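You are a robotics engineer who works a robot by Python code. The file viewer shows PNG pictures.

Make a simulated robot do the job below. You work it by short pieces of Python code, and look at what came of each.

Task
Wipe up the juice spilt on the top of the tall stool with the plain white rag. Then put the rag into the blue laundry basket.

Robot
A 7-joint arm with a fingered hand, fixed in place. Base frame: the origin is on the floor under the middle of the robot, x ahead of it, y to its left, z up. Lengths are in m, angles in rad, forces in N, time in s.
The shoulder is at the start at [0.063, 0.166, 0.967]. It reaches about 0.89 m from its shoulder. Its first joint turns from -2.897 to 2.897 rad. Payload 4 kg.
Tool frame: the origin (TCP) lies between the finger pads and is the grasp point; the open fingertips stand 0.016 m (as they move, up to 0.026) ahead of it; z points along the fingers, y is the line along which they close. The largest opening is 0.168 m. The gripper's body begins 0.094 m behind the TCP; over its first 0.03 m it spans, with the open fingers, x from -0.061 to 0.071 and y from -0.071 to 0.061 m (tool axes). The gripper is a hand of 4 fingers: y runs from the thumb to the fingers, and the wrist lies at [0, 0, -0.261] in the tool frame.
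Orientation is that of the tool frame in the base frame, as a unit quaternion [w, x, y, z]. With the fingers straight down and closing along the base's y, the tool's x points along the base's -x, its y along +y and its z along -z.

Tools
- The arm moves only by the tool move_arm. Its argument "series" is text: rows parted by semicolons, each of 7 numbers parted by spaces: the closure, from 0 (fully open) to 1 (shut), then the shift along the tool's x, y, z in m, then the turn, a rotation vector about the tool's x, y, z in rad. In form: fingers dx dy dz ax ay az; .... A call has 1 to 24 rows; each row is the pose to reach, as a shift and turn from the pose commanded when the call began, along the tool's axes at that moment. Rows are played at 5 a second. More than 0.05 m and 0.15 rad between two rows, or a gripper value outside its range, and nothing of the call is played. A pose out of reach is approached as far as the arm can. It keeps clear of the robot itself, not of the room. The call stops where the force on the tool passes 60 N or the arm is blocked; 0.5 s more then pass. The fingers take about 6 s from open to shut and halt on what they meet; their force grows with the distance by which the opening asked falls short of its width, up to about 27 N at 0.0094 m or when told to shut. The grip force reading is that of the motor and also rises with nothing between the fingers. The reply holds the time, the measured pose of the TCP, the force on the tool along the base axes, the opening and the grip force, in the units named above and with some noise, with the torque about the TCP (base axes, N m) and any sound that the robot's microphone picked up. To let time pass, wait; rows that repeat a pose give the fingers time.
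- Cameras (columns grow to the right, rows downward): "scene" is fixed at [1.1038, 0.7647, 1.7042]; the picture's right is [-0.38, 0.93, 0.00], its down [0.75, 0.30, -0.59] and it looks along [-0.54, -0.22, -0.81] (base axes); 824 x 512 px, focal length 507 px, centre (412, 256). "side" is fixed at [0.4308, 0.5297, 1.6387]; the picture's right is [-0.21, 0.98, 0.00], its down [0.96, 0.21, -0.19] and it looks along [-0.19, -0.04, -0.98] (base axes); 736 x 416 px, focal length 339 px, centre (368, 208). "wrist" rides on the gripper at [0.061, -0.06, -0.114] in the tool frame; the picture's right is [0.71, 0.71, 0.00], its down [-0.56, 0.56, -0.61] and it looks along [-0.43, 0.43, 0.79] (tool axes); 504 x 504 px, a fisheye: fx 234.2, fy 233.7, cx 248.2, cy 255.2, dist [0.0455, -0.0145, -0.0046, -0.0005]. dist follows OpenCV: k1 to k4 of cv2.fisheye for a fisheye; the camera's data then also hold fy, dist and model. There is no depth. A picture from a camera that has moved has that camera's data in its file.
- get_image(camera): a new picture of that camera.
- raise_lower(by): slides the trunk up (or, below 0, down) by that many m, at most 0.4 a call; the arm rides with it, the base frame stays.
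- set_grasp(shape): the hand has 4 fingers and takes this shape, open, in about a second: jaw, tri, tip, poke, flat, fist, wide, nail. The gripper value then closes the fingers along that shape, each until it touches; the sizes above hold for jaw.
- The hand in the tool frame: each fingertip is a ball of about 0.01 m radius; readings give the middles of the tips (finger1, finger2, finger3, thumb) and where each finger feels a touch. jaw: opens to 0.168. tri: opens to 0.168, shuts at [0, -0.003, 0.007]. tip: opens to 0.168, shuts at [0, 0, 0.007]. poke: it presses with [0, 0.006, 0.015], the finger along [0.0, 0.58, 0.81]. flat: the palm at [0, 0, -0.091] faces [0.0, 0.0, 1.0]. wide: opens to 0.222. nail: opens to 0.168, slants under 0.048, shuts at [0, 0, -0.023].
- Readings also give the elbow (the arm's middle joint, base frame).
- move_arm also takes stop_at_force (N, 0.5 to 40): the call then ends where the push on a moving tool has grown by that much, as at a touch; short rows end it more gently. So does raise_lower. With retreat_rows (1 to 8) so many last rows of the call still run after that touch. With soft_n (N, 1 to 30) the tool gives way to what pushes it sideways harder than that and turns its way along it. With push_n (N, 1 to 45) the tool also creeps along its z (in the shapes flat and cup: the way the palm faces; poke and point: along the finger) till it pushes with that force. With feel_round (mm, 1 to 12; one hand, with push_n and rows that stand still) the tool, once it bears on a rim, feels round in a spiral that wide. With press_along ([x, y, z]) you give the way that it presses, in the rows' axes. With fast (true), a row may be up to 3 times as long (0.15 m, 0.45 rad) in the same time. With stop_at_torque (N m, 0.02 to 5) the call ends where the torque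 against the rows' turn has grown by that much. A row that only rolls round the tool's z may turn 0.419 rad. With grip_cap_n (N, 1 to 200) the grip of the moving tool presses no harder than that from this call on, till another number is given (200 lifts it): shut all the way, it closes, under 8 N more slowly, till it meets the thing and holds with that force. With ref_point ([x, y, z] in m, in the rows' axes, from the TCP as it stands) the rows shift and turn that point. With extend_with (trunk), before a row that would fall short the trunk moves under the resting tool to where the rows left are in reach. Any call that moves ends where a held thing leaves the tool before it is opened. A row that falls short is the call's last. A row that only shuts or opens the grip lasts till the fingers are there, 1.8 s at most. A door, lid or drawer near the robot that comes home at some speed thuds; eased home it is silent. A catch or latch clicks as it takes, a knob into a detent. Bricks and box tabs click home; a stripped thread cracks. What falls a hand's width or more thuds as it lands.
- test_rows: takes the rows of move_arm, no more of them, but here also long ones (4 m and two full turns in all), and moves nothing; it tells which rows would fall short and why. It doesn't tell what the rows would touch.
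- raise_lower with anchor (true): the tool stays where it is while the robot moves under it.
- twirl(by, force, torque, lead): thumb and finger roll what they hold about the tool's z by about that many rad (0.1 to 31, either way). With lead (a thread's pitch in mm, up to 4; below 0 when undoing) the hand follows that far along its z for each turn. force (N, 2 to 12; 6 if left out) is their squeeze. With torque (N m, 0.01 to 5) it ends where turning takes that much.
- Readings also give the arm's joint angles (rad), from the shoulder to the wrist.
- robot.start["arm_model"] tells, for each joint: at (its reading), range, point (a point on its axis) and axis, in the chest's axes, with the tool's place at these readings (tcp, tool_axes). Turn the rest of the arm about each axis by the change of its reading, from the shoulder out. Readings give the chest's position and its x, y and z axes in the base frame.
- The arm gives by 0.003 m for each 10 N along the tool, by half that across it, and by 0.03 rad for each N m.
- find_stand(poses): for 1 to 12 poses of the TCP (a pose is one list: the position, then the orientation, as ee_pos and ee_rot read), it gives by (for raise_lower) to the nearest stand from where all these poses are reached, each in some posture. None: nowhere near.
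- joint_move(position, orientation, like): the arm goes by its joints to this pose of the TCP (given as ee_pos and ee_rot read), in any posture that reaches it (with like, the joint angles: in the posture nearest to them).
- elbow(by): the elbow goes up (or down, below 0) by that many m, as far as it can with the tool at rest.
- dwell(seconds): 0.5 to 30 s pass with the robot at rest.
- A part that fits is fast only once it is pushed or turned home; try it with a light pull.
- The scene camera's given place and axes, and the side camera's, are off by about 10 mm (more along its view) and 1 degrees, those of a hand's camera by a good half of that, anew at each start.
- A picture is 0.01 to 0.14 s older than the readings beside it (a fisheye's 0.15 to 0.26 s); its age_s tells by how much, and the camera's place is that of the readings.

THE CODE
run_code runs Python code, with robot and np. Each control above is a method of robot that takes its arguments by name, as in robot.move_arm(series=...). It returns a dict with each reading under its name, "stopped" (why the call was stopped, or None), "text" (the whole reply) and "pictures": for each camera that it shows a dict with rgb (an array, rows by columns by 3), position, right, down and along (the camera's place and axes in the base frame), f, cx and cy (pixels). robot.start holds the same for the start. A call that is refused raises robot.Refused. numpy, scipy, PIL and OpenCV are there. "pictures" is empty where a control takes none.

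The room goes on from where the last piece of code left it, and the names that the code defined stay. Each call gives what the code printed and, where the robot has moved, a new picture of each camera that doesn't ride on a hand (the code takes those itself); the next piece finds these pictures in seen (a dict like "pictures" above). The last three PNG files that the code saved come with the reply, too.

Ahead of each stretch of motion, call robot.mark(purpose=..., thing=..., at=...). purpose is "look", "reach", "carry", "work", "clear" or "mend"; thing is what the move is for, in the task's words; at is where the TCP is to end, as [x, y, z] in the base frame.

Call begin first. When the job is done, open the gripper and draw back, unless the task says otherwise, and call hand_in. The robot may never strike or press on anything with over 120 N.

Request:
begin()

```text
The code runs in /workdir/runs/start0.
clock: 0.0
ee_pos: [-0.1347, 0.4365, 0.902]
ee_rot: [0.0, 0.0, 1.0, 0.0]
wrist_force: [-1.1, 0.6, 0.6]
ft_torque: [0.02, 0.02, -0.03]
opening: 0.1678
grasp_force: 0.0
shape: jaw
fingertips: [[0.0926, 0.0005, 0.0068], [-0.0001, 0.0933, 0.007], [-0.0931, 0.0008, 0.0068], [0.0004, -0.0934, 0.0067]]
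joint angles: [-1.555, -0.646, 0.173, 2.014, 0.0, 0.955, 0.628]
elbow: [0.0141, 0.2295, 1.3]
trunk travel left (down, up): [-0.531, 0.059]
chest position: [-0.0001, -0.0002, 1.0473]
chest axes: [[1.0, 0.0, 0.0001], [0.0, 1.0, -0.0002], [-0.0001, 0.0002, 1.0]]
at 0 s; pictures: scene, side
```

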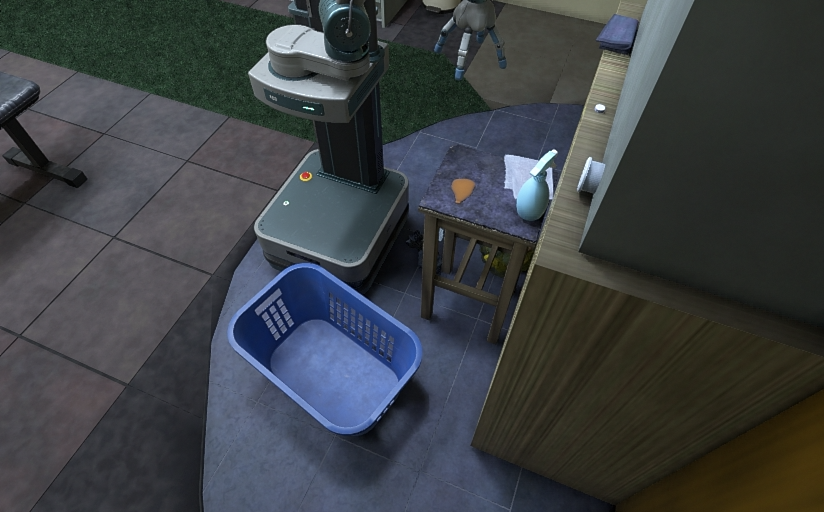

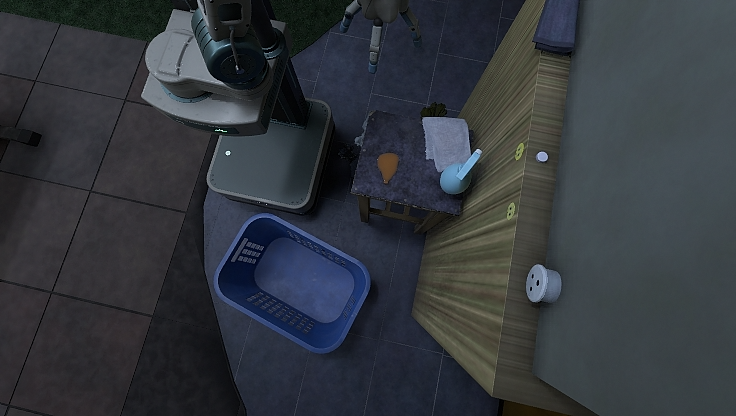

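```python
from PIL import Image
import cv2
print(robot.start.keys())
print(robot.start['arm_model'])
P=robot.start['pictures']
for k,v in P.items():
    print(k,{a:b for a,b in v.items() if a!='rgb'})
def crop(pic,box,s,name,gain=1.0):
    im=Image.fromarray(np.clip(pic['rgb'].astype(float)*gain,0,255).astype(np.uint8)).crop(box)
    im=im.resize((int(im.width*s),int(im.height*s)),Image.BICUBIC); im.save(name)
crop(P['scene'],(400,120,600,360),5,'a.png',1.4)
crop(P['side'],(335,90,515,250),6,'b.png',1.7)
w=robot.get_image(camera='wrist')
print({a:b for a,b in w['pictures']['wrist'].items() if a!='rgb'})
crop(w['pictures']['wrist'],(0,0,504,504),2,'c.png',1.3)
```

```text
dict_keys(['stopped', 'text', 'clock', 'ee_pos', 'ee_rot', 'wrist_force', 'ft_torque', 'opening', 'grasp_force', 'shape', 'fingertips', 'joint angles', 'elbow', 'trunk travel left (down, up)', 'chest position', 'chest axes', 'pictures', 'arm_model'])
{'at': [-1.55422, -0.64577, 0.17279, 2.01446, 0.0, 0.95435, 0.62919], 'range': [[-2.86234, 2.86234], [-2.35619, 2.35619], [-1.46608, 2.05949], [0.03491, 2.56563], [-1.46608, 1.46608], [-2.00713, 2.00713], [-3.00197, 3.00197]], 'point': [[0.0601, -0.0002, -0.1597], [0.0628, 0.1658, -0.0797], [0.0628, 0.1657, 0.0001], [0.0155, 0.2308, 0.2523], [-0.0983, 0.3872, 0.1594], [-0.1343, 0.4366, 0.1161], [-0.1343, 0.4366, 0.0461]], 'axis': [[-0.0001, 0.0002, -1.0], [-0.0001, 0.0002, -1.0], [-0.8085, -0.5885, -0.0001], [-0.8085, -0.5885, -0.0001], [0.3402, -0.4673, -0.816], [-0.8085, -0.5885, 0.0], [-0.0001, 0.0002, -1.0]], 'slides': [False, False, False, False, False, False, False], 'tcp': [-0.1343, 0.4366, -0.1447], 'tool_axes': [[-1.0, -0.0001, 0.0001], [-0.0001, 1.0, 0.0002], [-0.0001, 0.0002, -1.0]]}
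scene {'position': array([1.1038, 0.7647, 1.7042]), 'right': array([-0.3765,  0.9264,  0.    ]), 'down': array([ 0.7505,  0.305 , -0.5862]), 'along': array([-0.5431, -0.2207, -0.8101]), 'f': 506.6, 'cx': 412.0, 'cy': 256.0, 'age_s': 0.035}
wrist {'position': array([-0.1955,  0.3781,  1.0144]), 'right': array([-7.076e-01,  7.066e-01, -5.000e-04]), 'down': array([0.5574, 0.5587, 0.6141]), 'along': array([ 0.4342,  0.4342, -0.7892]), 'f': 234.2, 'cx': 248.2, 'cy': 255.2, 'fy': 233.7, 'dist': array([ 0.0455, -0.0145, -0.0046, -0.0005]), 'model': 'fisheye', 'age_s': 0.224}
side {'position': array([0.4308, 0.5297, 1.6387]), 'right': array([-0.2145,  0.9767,  0.    ]), 'down': array([ 0.9584,  0.2104, -0.1931]), 'along': array([-0.1886, -0.0414, -0.9812]), 'f': 339.3, 'cx': 368.0, 'cy': 208.0, 'age_s': 0.025}
{'position': array([-0.1955,  0.3781,  1.0144]), 'right': array([-7.076e-01,  7.066e-01, -5.000e-04]), 'down': array([0.5574, 0.5587, 0.6141]), 'along': array([ 0.4342,  0.4342, -0.7892]), 'f': 234.2, 'cx': 248.2, 'cy': 255.2, 'fy': 233.7, 'dist': array([ 0.0455, -0.0145, -0.0046, -0.0005]), 'model': 'fisheye', 'age_s': 0.224}
at 0 s; pictures: a.png, b.png, c.png
```

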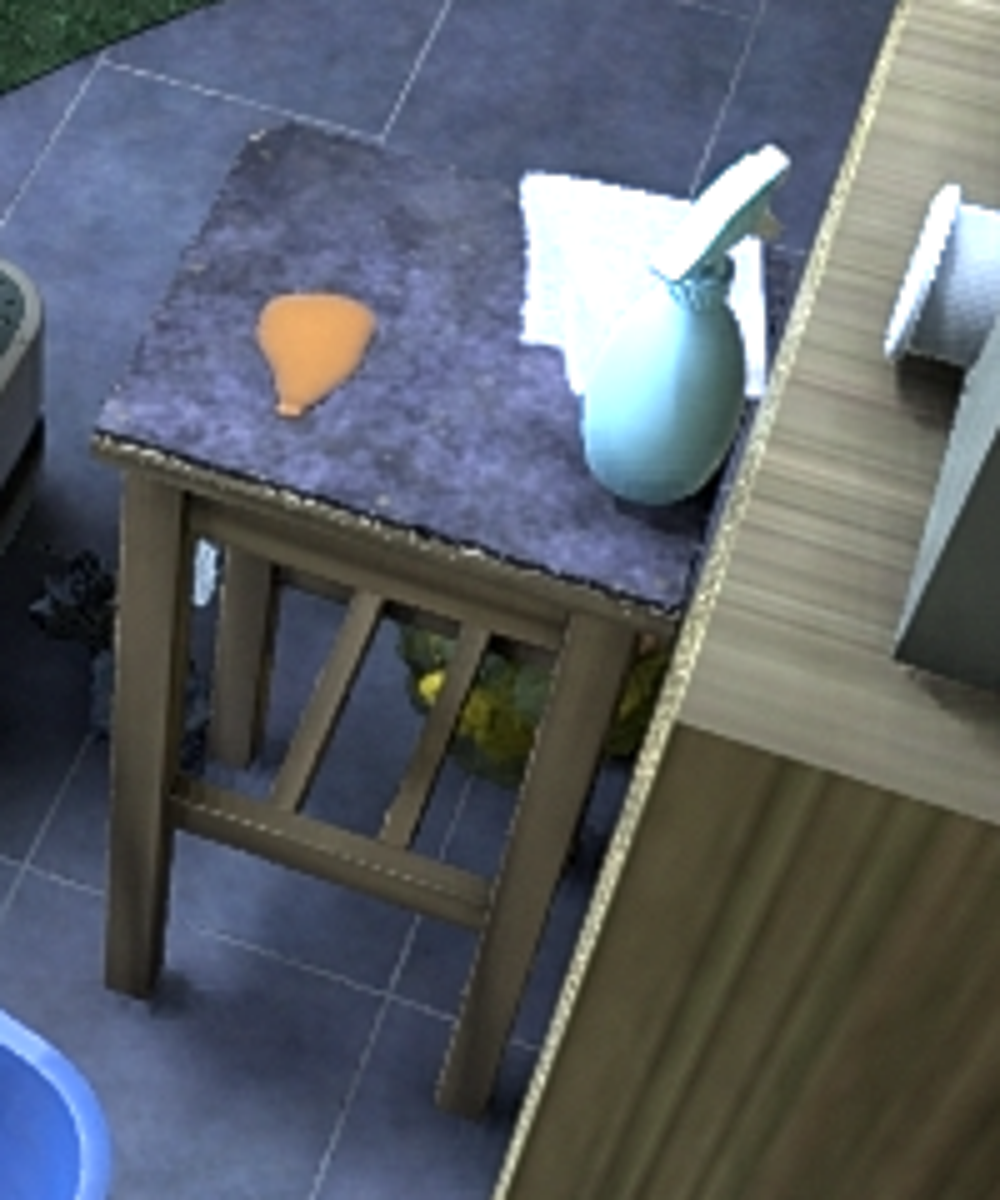

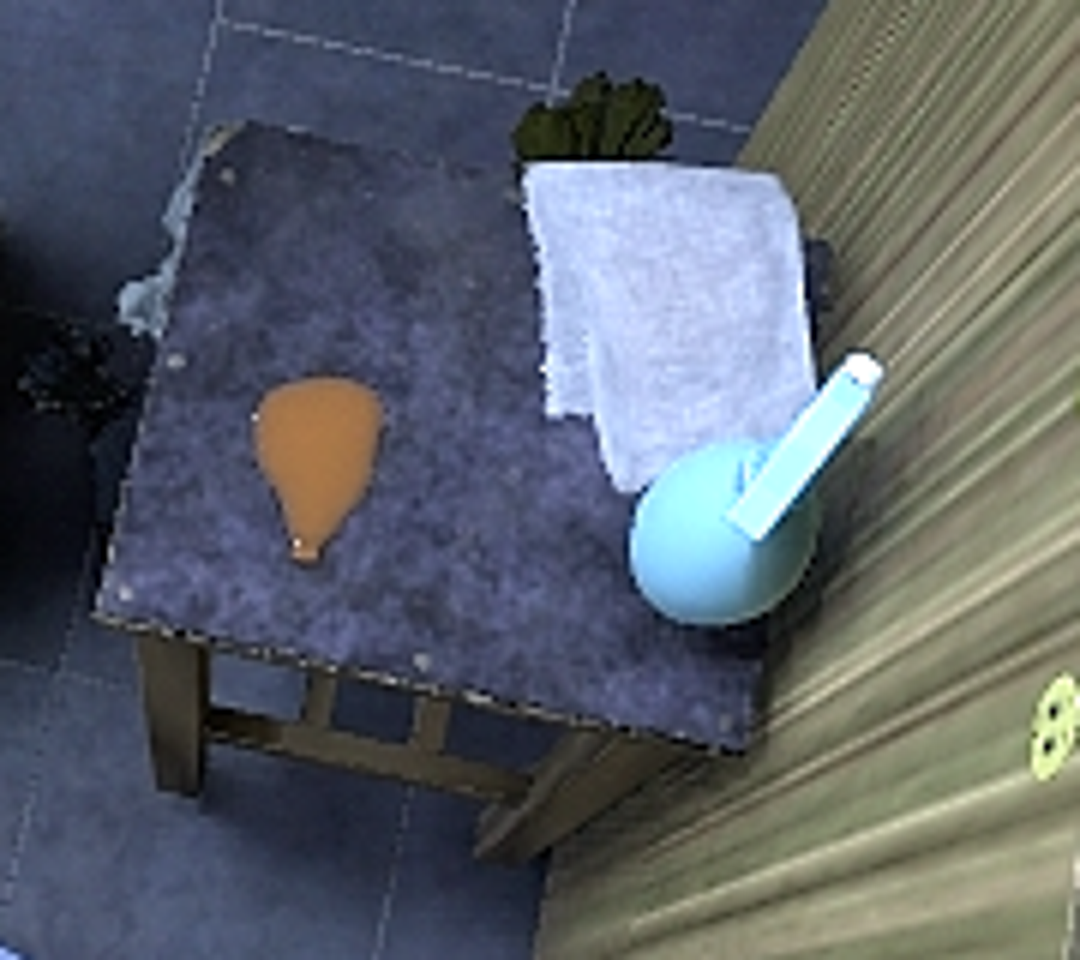

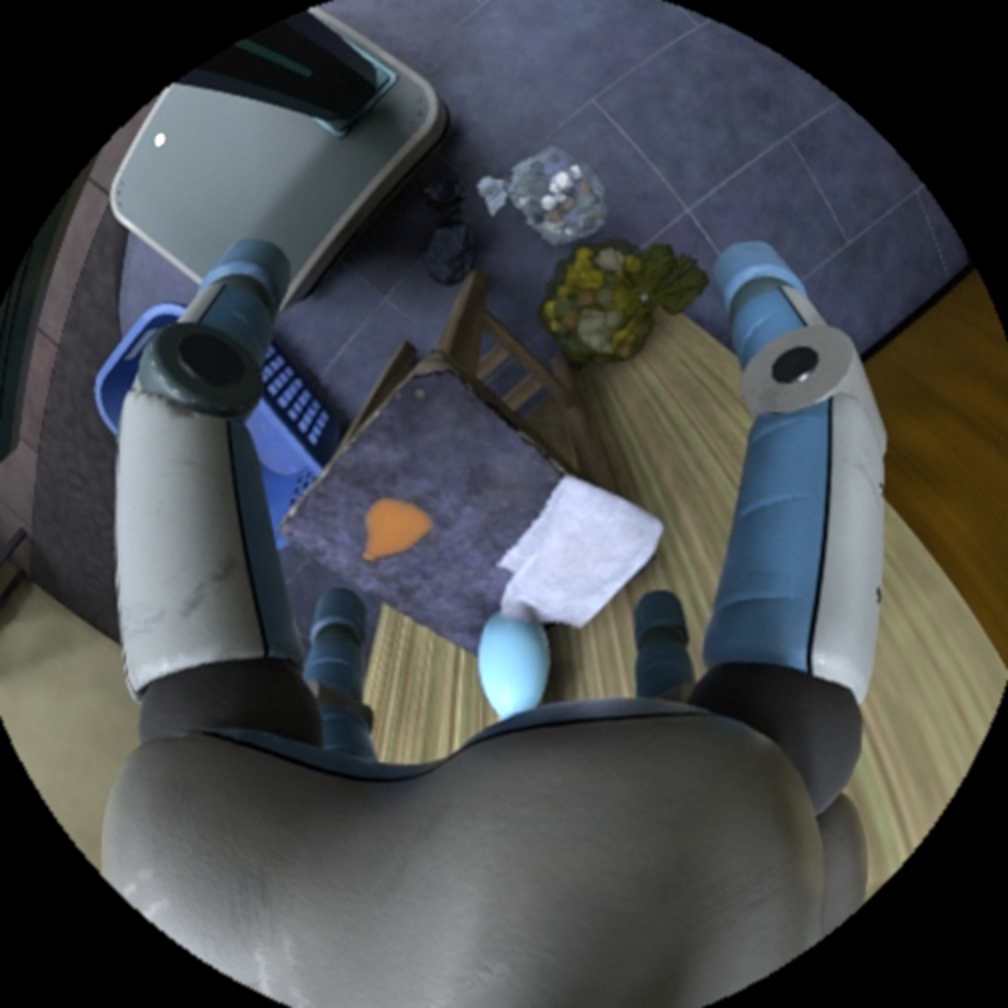

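```python
W0=w['pictures']['wrist']
def ray(pic,u,v):
    if pic.get('model')=='fisheye':
        K=np.array([[pic['f'],0,pic['cx']],[0,pic['fy'],pic['cy']],[0,0,1]])
        x,y=cv2.fisheye.undistortPoints(np.array([[[u,v]]],float),K,np.array(pic['dist']))[0,0]
    else:
        x=(u-pic['cx'])/pic['f'];y=(v-pic['cy'])/pic['f']
    d=pic['right']*x+pic['down']*y+pic['along']
    return np.array(pic['position']),d/np.linalg.norm(d)
def proj(pic,p):
    q=np.array(p)-pic['position']; c=np.array([q@pic['right'],q@pic['down'],q@pic['along']])
    if pic.get('model')=='fisheye':
        r=np.hypot(c[0],c[1]);t=np.arctan2(r,c[2]);k=pic['dist']
        td=t*(1+k[0]*t**2+k[1]*t**4+k[2]*t**6+k[3]*t**8)
        return np.array([pic['cx']+pic['f']*td*c[0]/r,pic['cy']+pic['fy']*td*c[1]/r])
    return np.array([pic['cx']+pic['f']*c[0]/c[2],pic['cy']+pic['f']*c[1]/c[2]])
def tri(rs):
    A=np.zeros((3,3));b=np.zeros(3)
    for o,d in rs:
        M=np.eye(3)-np.outer(d,d);A+=M;b+=M@o
    p=np.linalg.solve(A,b)
    return p,[round(float(np.linalg.norm(np.cross(p-o,d))),4) for o,d in rs]
def onz(r,z):
    o,d=r;return o+d*(z-o[2])/d[2]
S=lambda u,v:ray(P['scene'],400+u/5-.5,120+v/5-.5)
D=lambda u,v:ray(P['side'],335+u/6-.5,90+v/6-.5)
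Wr=lambda u,v:ray(W0,u/2-.5,v/2-.5)
np.set_printoptions(precision=4,suppress=True)
pts={'nl':[S(95,432),D(100,610),Wr(285,525)],'fl':[S(270,120),D(235,120),Wr(437,358)],'nr':[S(678,612),D(750,750)],
'jtip':[S(290,412),D(305,555),Wr(368,556)],'jc':[S(315,340),D(318,445),Wr(398,526)],'ragfl':[S(525,175),D(525,165),Wr(567,476)],'rag2':[S(525,340),D(548,415),Wr(499,564)],
'ragfr':[D(785,178),Wr(662,525)],'noz':[S(775,155),D(865,368)],'rear':[S(668,272),D(743,528)],'leg':[S(130,995),D(178,795)]}
for k,v in pts.items(): print(k,*tri(v), tri(v[:2])[0])
crop(P['scene'],(200,230,460,460),4,'a.png',1.4)
crop(P['side'],(200,190,400,370),5,'b.png',1.7)
crop(P['scene'],(480,0,720,300),4,'c.png',1.2)
```

```text
nl [0.2028 0.4266 0.6256] [0.009, 0.007, 0.0072] [0.1919 0.4189 0.6035]
fl [-0.0696  0.4336  0.6362] [0.008, 0.0089, 0.0026] [-0.0891  0.4285  0.6115]
nr [0.1931 0.7629 0.6044] [0.0043, 0.0043] [0.1931 0.7629 0.6044]
jtip [0.1563 0.523  0.638 ] [0.008, 0.008, 0.0044] [0.1416 0.5188 0.611 ]
jc [0.0972 0.5187 0.6376] [0.0086, 0.0079, 0.0059] [0.0807 0.5133 0.6094]
ragfl [-0.0723  0.5928  0.6464] [0.0082, 0.0083, 0.004] [-0.0959  0.5903  0.6157]
rag2 [0.0571 0.6305 0.6427] [0.0077, 0.0071, 0.0047] [0.041  0.6288 0.6167]
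ragfr [-0.1036  0.7243  0.6414] [0.003, 0.003] [-0.1036  0.7243  0.6414]
noz [0.0703 0.736  0.8224] [0.0018, 0.0018] [0.0703 0.736  0.8224]
rear [0.1398 0.7038 0.7917] [0.0014, 0.0014] [0.1398 0.7038 0.7917]
leg [ 0.1797  0.4509 -0.064 ] [0.0038, 0.0038] [ 0.1797  0.4509 -0.064 ]
at 0 s; pictures: a.png, b.png, c.png
```

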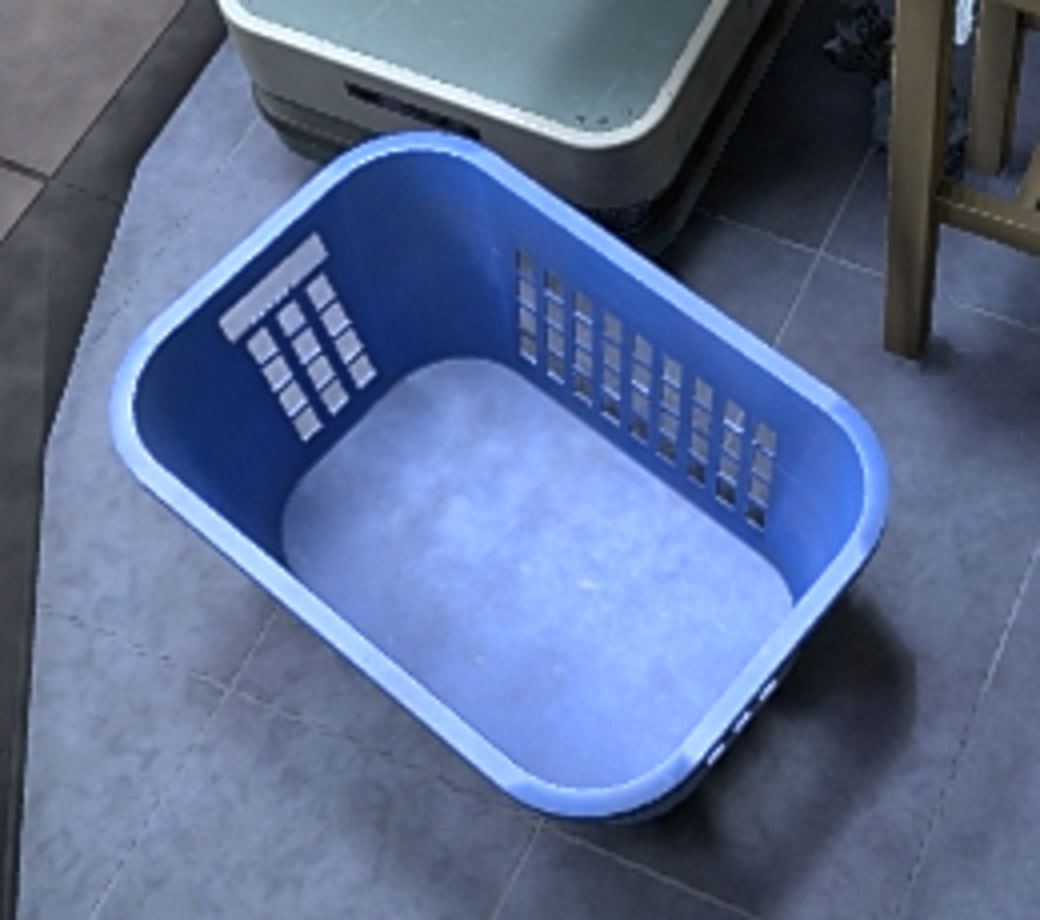

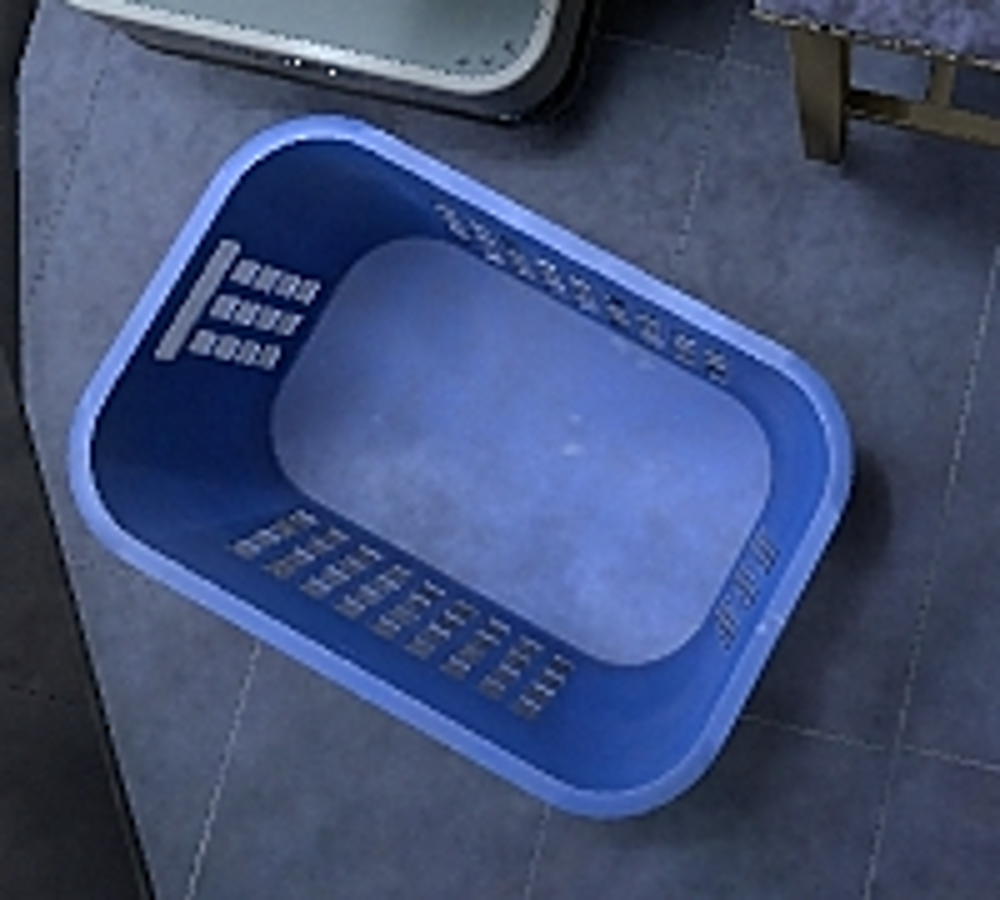

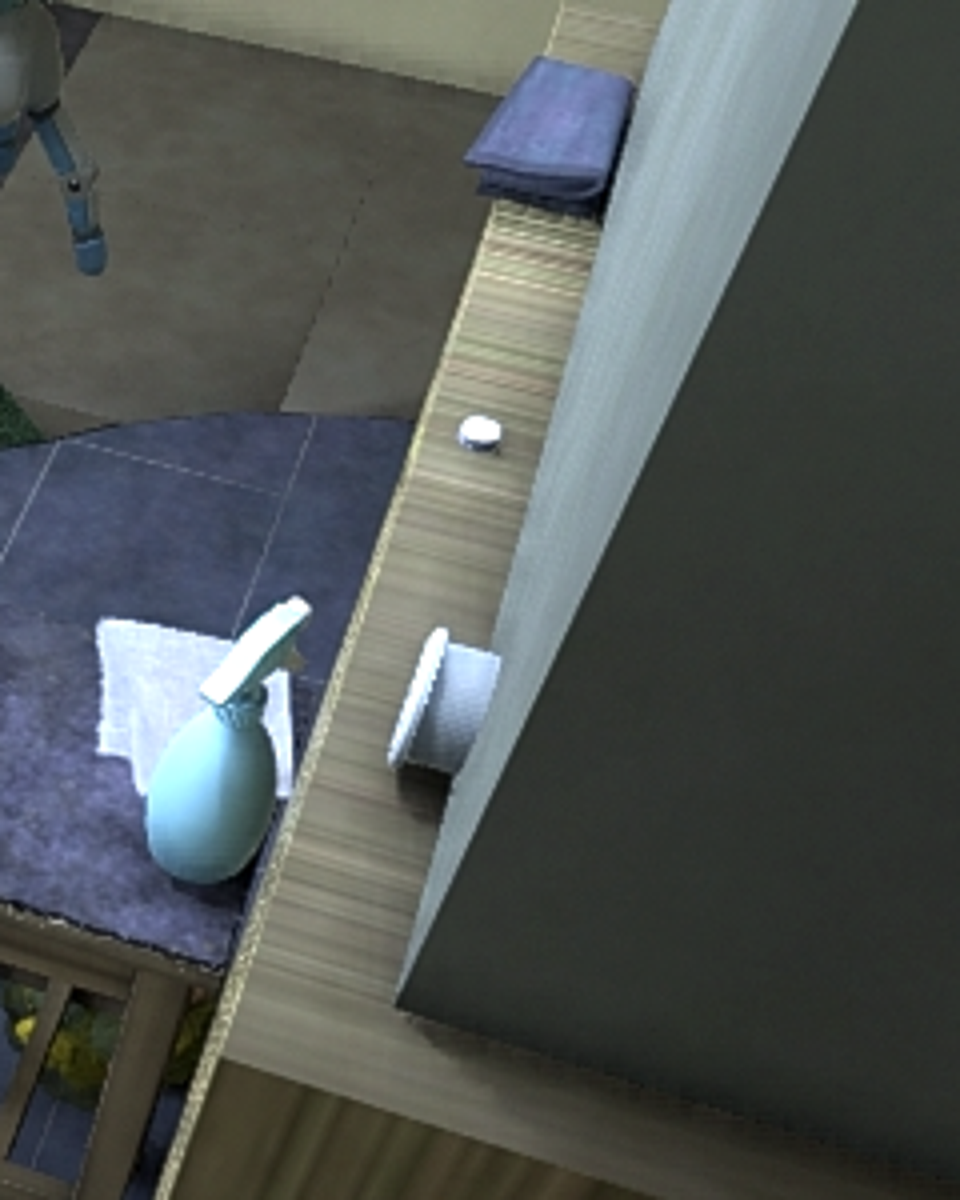

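```python
from scipy.spatial.transform import Rotation as Rot
def Rq(q): return Rot.from_quat([q[1],q[2],q[3],q[0]]).as_matrix()
st=robot.start
tips=[np.array(st['ee_pos'])+Rq(st['ee_rot'])@np.array(t) for t in st['fingertips']]
for t in tips: print(t,(proj(P['scene'],t)+.5-[420,0])*8,(proj(P['side'],t)+.5-[325,0])*8,(proj(W0,t)+.5)*2)
crop(P['scene'],(420,0,540,120),8,'a.png',1.4)
crop(P['side'],(325,0,445,120),8,'b.png',1.9)
crop(W0,(120,120,380,380),4,'c.png',1.3)
```

```text
[-0.2273  0.437   0.8952] [492.0029 306.6728] [508.2483  64.1442] [739.7211 292.8099]
[-0.1346  0.5298  0.895 ] [670.2534 505.0944] [741.9301 375.4657] [650.915  619.7443]
[-0.0416  0.4373  0.8952] [324.1714 594.9325] [384.5776 583.4203] [337.5792 620.0647]
[-0.1351  0.3431  0.8953] [156.375  386.0174] [152.2176 258.9178] [243.8912 289.8933]
at 0 s; pictures: a.png, b.png, c.png
```

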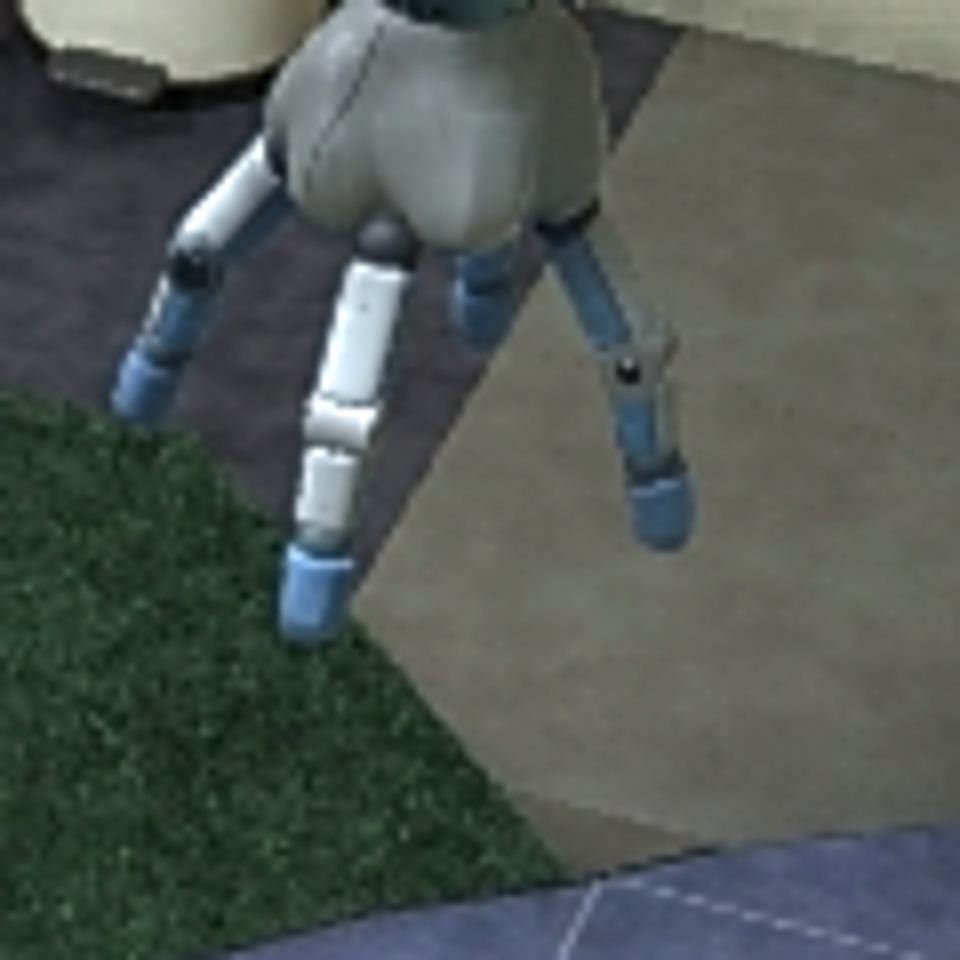

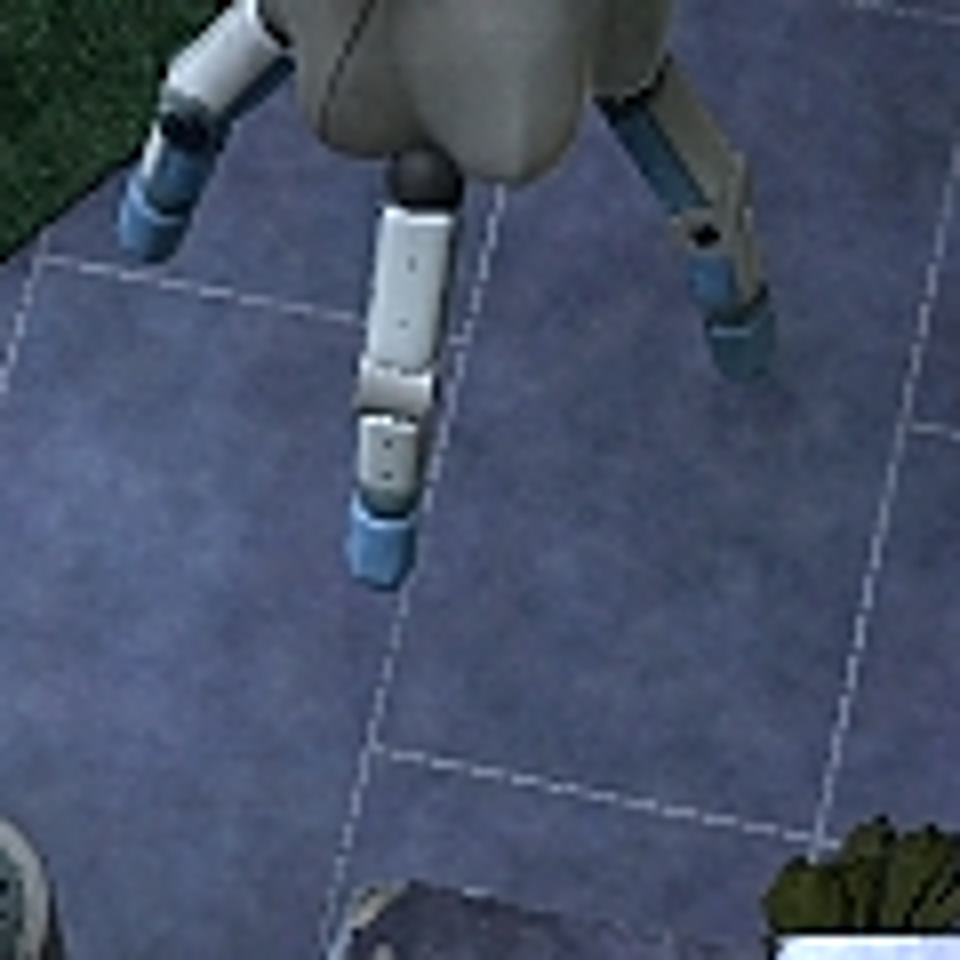

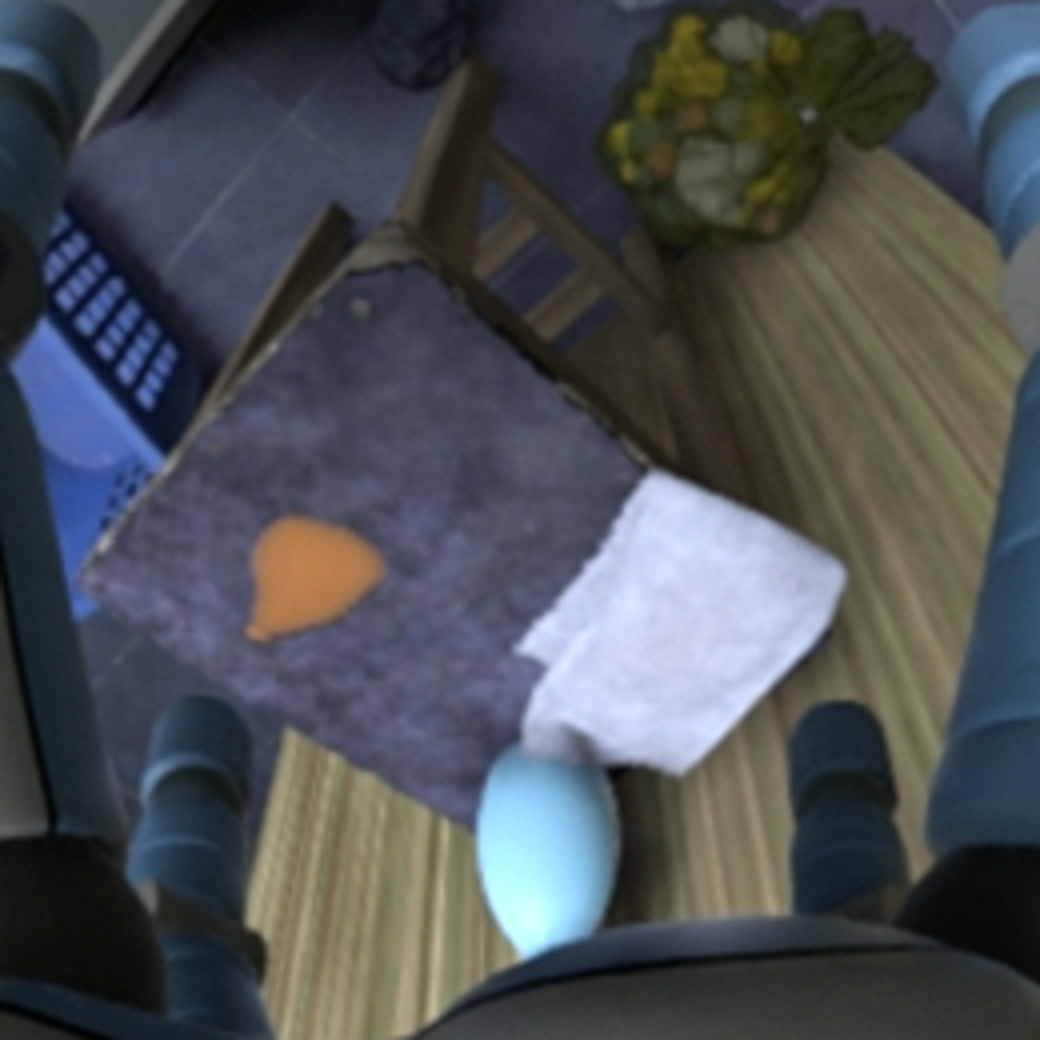

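```python
def px(x0,y0,s): return lambda u,v:(x0+u/s-.5,y0+v/s-.5)
s8=px(420,0,8);d8=px(325,0,8);w4=px(120,120,4);w2=px(0,0,2);s5=px(400,120,5);d6=px(335,90,6);s4=px(200,230,4);d5=px(200,190,5);s4b=px(480,0,4)
for n,pic,l in [('scene',P['scene'],[s8(600,882),s4b(283,492),s4(822,252),s4(230,688),s4(543,822),s5(388,993)]),('side',P['side'],[d8(43,260),d8(375,748),d8(820,838),d8(908,428),d5(725,60),d5(897,747)]),('w',W0,[w4(290,115),w2(594,101),w2(689,211),w2(790,137)])]:
    for q in l: print(n,q,onz(ray(pic,*q),0))
crop(P['scene'],(180,150,480,512),3,'a.png',1.5)
crop(P['side'],(170,80,600,416),2.6,'b.png',2.0)
```

```text
scene (494.5, 109.75) [-1.0796  0.3449  0.    ]
scene (550.25, 122.5) [-1.0891  0.6393  0.    ]
scene (405.0, 292.5) [0.1364 0.3418 0.    ]
scene (257.0, 401.5) [0.7339 0.0392 0.    ]
scene (335.25, 435.0) [0.7337 0.3404 0.    ]
scene (477.1, 318.1) [0.1387 0.6405 0.    ]
side (329.875, 32.0) [-0.7998  0.0456  0.    ]
side (371.375, 93.0) [-0.4918  0.3454  0.    ]
side (427.0, 104.25) [-0.4914  0.6436  0.    ]
side (438.0, 53.0) [-0.7999  0.6471  0.    ]
side (344.5, 201.5) [0.1088 0.3401 0.    ]
side (378.9, 338.9) [0.7013 0.6401 0.    ]
w (192.0, 148.25) [0.1212 0.3527 0.    ]
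w (296.5, 50.0) [-0.4763  0.3588  0.    ]
w (344.0, 105.0) [-0.4776  0.6571  0.    ]
w (394.5, 68.0) [-0.7925  0.6603  0.    ]
at 0 s; pictures: a.png, b.png
```

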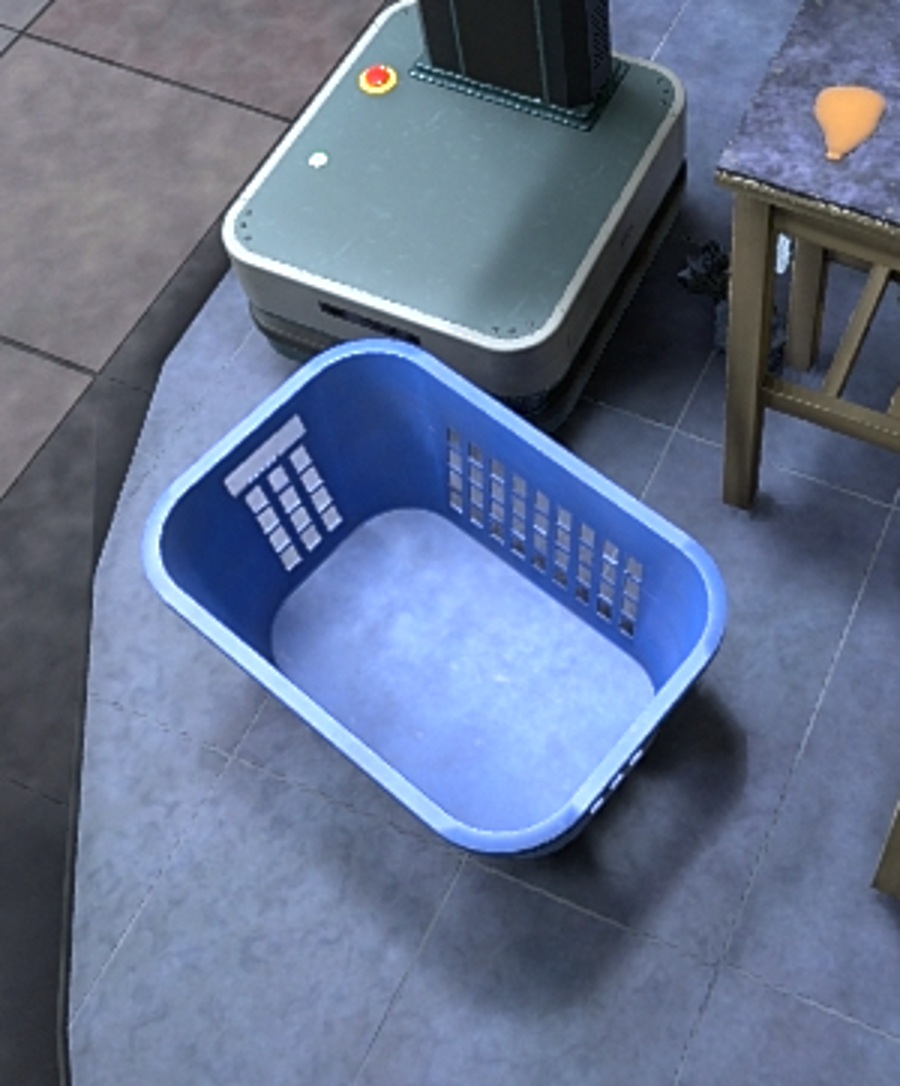

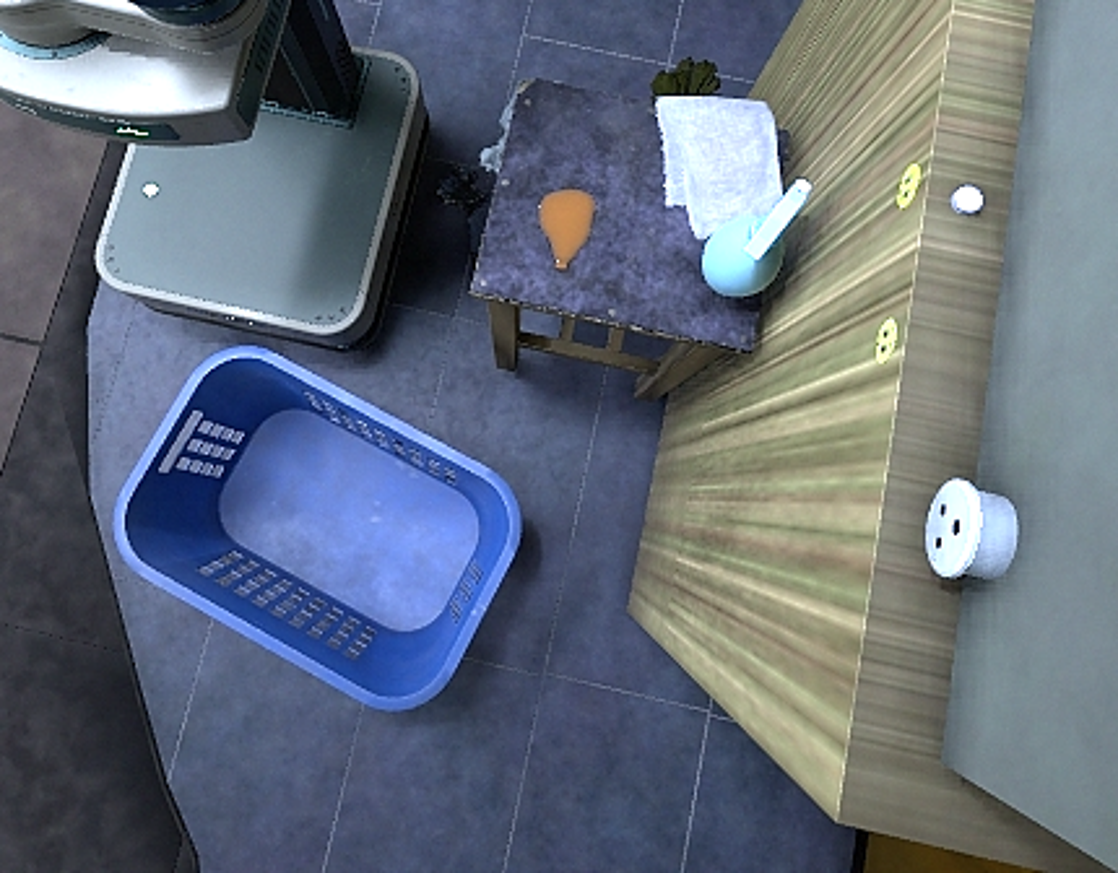

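```python
from scipy.optimize import least_squares
s3=px(180,150,3);d26=px(170,80,2.6)
cams={'s':P['scene'],'d':P['side'],'w':W0}
def adj(pic,e):
    R=Rot.from_rotvec(e[3:]).as_matrix();q=dict(pic)
    q['position']=pic['position']+e[:3]
    for k in('right','down','along'):q[k]=R@pic[k]
    return q
known=[(tips[0],{'s':s8(481,320),'w':w2(750,277)}),(tips[1],{'s':s8(662,520),'d':d8(742,352),'w':w2(659,612)}),(tips[2],{'s':s8(311,610),'d':d8(380,558),'w':w2(340,611)}),(tips[3],{'s':s8(139,398),'d':d8(150,234),'w':w2(255,275)})]
# grid idx (i*0.3 in x, j*0.3 in y)
grid=[((-4,0),'s',s8(600,882)),((-4,1),'s',s4b(283,492)),((0,0),'s',s4(822,252)),((2,-1),'s',s4(230,688)),((2,0),'s',s4(543,822)),((0,1),'s',s5(388,993)),((2,1),'s',s3(721,961)),
((-3,-1),'d',d8(43,260)),((-2,0),'d',d8(375,748)),((-2,1),'d',d8(820,838)),((-3,1),'d',d8(908,428)),((0,0),'d',d5(725,60)),((2,1),'d',d5(897,747)),((2,2),'d',d26(709,711)),
((0,0),'w',w4(290,115)),((-2,0),'w',w2(594,101)),((-2,1),'w',w2(689,211)),((-3,1),'w',w2(790,137))]
free={'nl':{'s':s5(95,432),'d':d6(98,612),'w':w4(82,578)},'nail':{'d':d6(227,176),'w':w4(359,307)},'nr':{'s':s5(678,612),'d':d6(750,750)},
'jtip':{'s':s5(290,410),'d':d6(305,553),'w':w4(258,634)},'ragfl':{'s':s5(523,175),'d':d6(525,165),'w':w4(652,470)},'rag2':{'s':s5(525,340),'d':d6(548,415),'w':w4(516,650)},
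'ragfr':{'d':d6(785,178),'w':w4(846,570)},'ragnr':{'s':s5(765,397),'w':w4(683,774)},'noz':{'s':s5(775,155),'d':d6(865,368)},'rear':{'s':s5(668,272),'d':d6(743,528)},
'led':{'s':s3(317,159),'d':d26(151,190),'w':w2(160,140)},'cap':{'s':s4b(481,428),'d':d26(968,199)},'cabc':{'s':s4b(218,1058),'d':d26(838,820)},'upper':{'s':s4b(398,1005),'d':d26(944,763)},
'h1':{'s':s4(318,233),'d':d5(222,240)},'h2':{'s':s4(219,320),'d':d5(156,356)},'speck':{'s':s4(587,582),'d':d5(572,449)}}
names=list(free)
x0=np.r_[np.zeros(18),[0.12,0.345,0,0.3],np.concatenate([tri([ray(cams[c],*u) for c,u in free[n].items()])[0] for n in names])]
def res(x):
    C={c:adj(cams[c],x[6*i:6*i+6]) for i,c in enumerate('sdw')}
    r=[x[0:3]/.01,x[3:6]/.012,x[6:9]/.01,x[9:12]/.012,x[12:15]/.005,x[15:18]/.008]
    for p,o in known:
        for c,u in o.items(): r.append((proj(C[c],p)-u)/(0.6 if c!='w' else 4))
    gx,gy,a,s=x[18:22]
    for (i,j),c,u in grid:
        p=[gx+s*(i*np.cos(a)-j*np.sin(a)),gy+s*(i*np.sin(a)+j*np.cos(a)),0]; r.append((proj(C[c],p)-u)/.5)
    for k,n in enumerate(names):
        for c,u in free[n].items(): r.append((proj(C[c],x[22+3*k:25+3*k])-u)/.7)
    return np.concatenate(r)
sol=least_squares(res,x0,loss='soft_l1');x=sol.x
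print(x[:18].reshape(3,6),x[18:22],np.abs(res(x)).max(),np.std(res(x)))
E={'scene':x[0:6],'side':x[6:12],'wrist':x[12:18]}
C={c:adj(cams[c],x[6*i:6*i+6]) for i,c in enumerate('sdw')}
for k,n in enumerate(names): print(n,x[22+3*k:25+3*k])
```

```text
[[-0.0219 -0.0022  0.0106  0.0046 -0.0099  0.001 ]
 [-0.0022  0.0021  0.0108  0.0009 -0.0161  0.0005]
 [ 0.0028  0.0024  0.0022 -0.0117 -0.0068 -0.0008]] [ 0.1299  0.346  -0.0026  0.2991] 4.430504987451286 0.82089576672923
nl [0.2115 0.4286 0.6384]
nail [-0.0295  0.4421  0.6461]
nr [0.2125 0.762  0.641 ]
jtip [0.1613 0.5248 0.6461]
ragfl [-0.0658  0.5929  0.6495]
rag2 [0.0637 0.6314 0.6488]
ragfr [-0.0961  0.7288  0.632 ]
ragnr [0.0606 0.7709 0.6581]
noz [0.0889 0.7356 0.8487]
rear [0.1574 0.7044 0.8203]
led [ 0.0769 -0.1682  0.2547]
cap [0.1605 0.7982 1.052 ]
cabc [0.584  0.7717 1.0459]
upper [0.5349 0.8317 1.0502]
h1 [0.4131 0.0008 0.2459]
h2 [ 0.517  -0.0289  0.246 ]
speck [0.5305 0.288  0.0115]
at 0 s; pictures: none, as the robot has not moved
```

```python
ZT=0.645
def ortho(pic,z,xr=(-.15,.28),yr=(.38,.84),res=.0005,gain=1.5):
    xs=np.arange(xr[0],xr[1],res);ys=np.arange(yr[0],yr[1],res)
    X,Y=np.meshgrid(xs,ys,indexing='ij')
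    q=np.stack([X,Y,np.full_like(X,z)],-1)-pic['position']
    c0,c1,c2=q@pic['right'],q@pic['down'],q@pic['along']
    if pic.get('model')=='fisheye':
        r=np.hypot(c0,c1);t=np.arctan2(r,c2);k=pic['dist'];td=t*(1+k[0]*t**2+k[1]*t**4+k[2]*t**6+k[3]*t**8)
        u=pic['cx']+pic['f']*td*c0/r;v=pic['cy']+pic['fy']*td*c1/r
    else: u=pic['cx']+pic['f']*c0/c2;v=pic['cy']+pic['f']*c1/c2
    im=cv2.remap(np.ascontiguousarray(pic['rgb']),u.astype(np.float32),v.astype(np.float32),cv2.INTER_CUBIC)
    im=np.clip(im*gain,0,255).astype(np.uint8)
    for gx in np.arange(np.ceil(xr[0]/.05)*.05,xr[1],.05):
        for gy in np.arange(np.ceil(yr[0]/.05)*.05,yr[1],.05):
            cv2.drawMarker(im,(int((gy-yr[0])/res),int((gx-xr[0])/res)),(255,0,0),cv2.MARKER_CROSS,8,1)
            cv2.putText(im,'%.2f'%gy,(int((gy-yr[0])/res)-15,14),0,.45,(255,255,0),1)
        cv2.putText(im,'%.2f'%gx,(2,int((gx-xr[0])/res)+4),0,.45,(255,255,0),1)
    return im
Image.fromarray(ortho(C['d'],ZT)).save('a.png');Image.fromarray(ortho(C['w'],ZT,gain=1.1)).save('b.png')
Image.fromarray(ortho(C['d'],.275,(.25,.85),(-.15,.65),.001)).save('c.png')
for u in [d26(628,608),d26(800,0),d26(667,400)]: print(onz(ray(C['d'],*u),0))
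for u in [d26(838,820),d26(952,0)]: print(onz(ray(C['d'],*u),1.046))
print(tri([ray(C['s'],*s4b(467,160)),ray(C['d'],533,40)]))
def quat(R):
    q=Rot.from_matrix(R).as_quat();return [q[3],q[0],q[1],q[2]]
R0=Rq([0,0,1,0])
def Ryaw(a): return Rot.from_rotvec([0,0,a]).as_matrix()@R0
for a in(-.785,0,.785):
    print(a,robot.find_stand(poses=[[0,.68,.66]+quat(Ryaw(a)),[.16,.5,.66]+quat(Ryaw(a)),[0,.5,.66]+quat(Ryaw(a))])['text'])
    print(a,robot.find_stand(poses=[[.54,.25,.3]+quat(Ryaw(a-1))])['text'])
```

```text
[0.5848 0.7678 0.    ]
[-0.6605  0.88    0.    ]
[0.201  0.7668 0.    ]
[0.5837 0.7725 1.046 ]
[0.006  0.7697 1.046 ]
(array([-0.0677,  0.7487,  1.0574]), [0.0007, 0.0007])
-0.785 by: 0.0
-0.785 by: -0.3
0 by: 0.0
0 by: -0.3
0.785 by: 0.0
0.785 by: -0.3
at 0 s; pictures: scene, side, a.png, b.png, c.png
```

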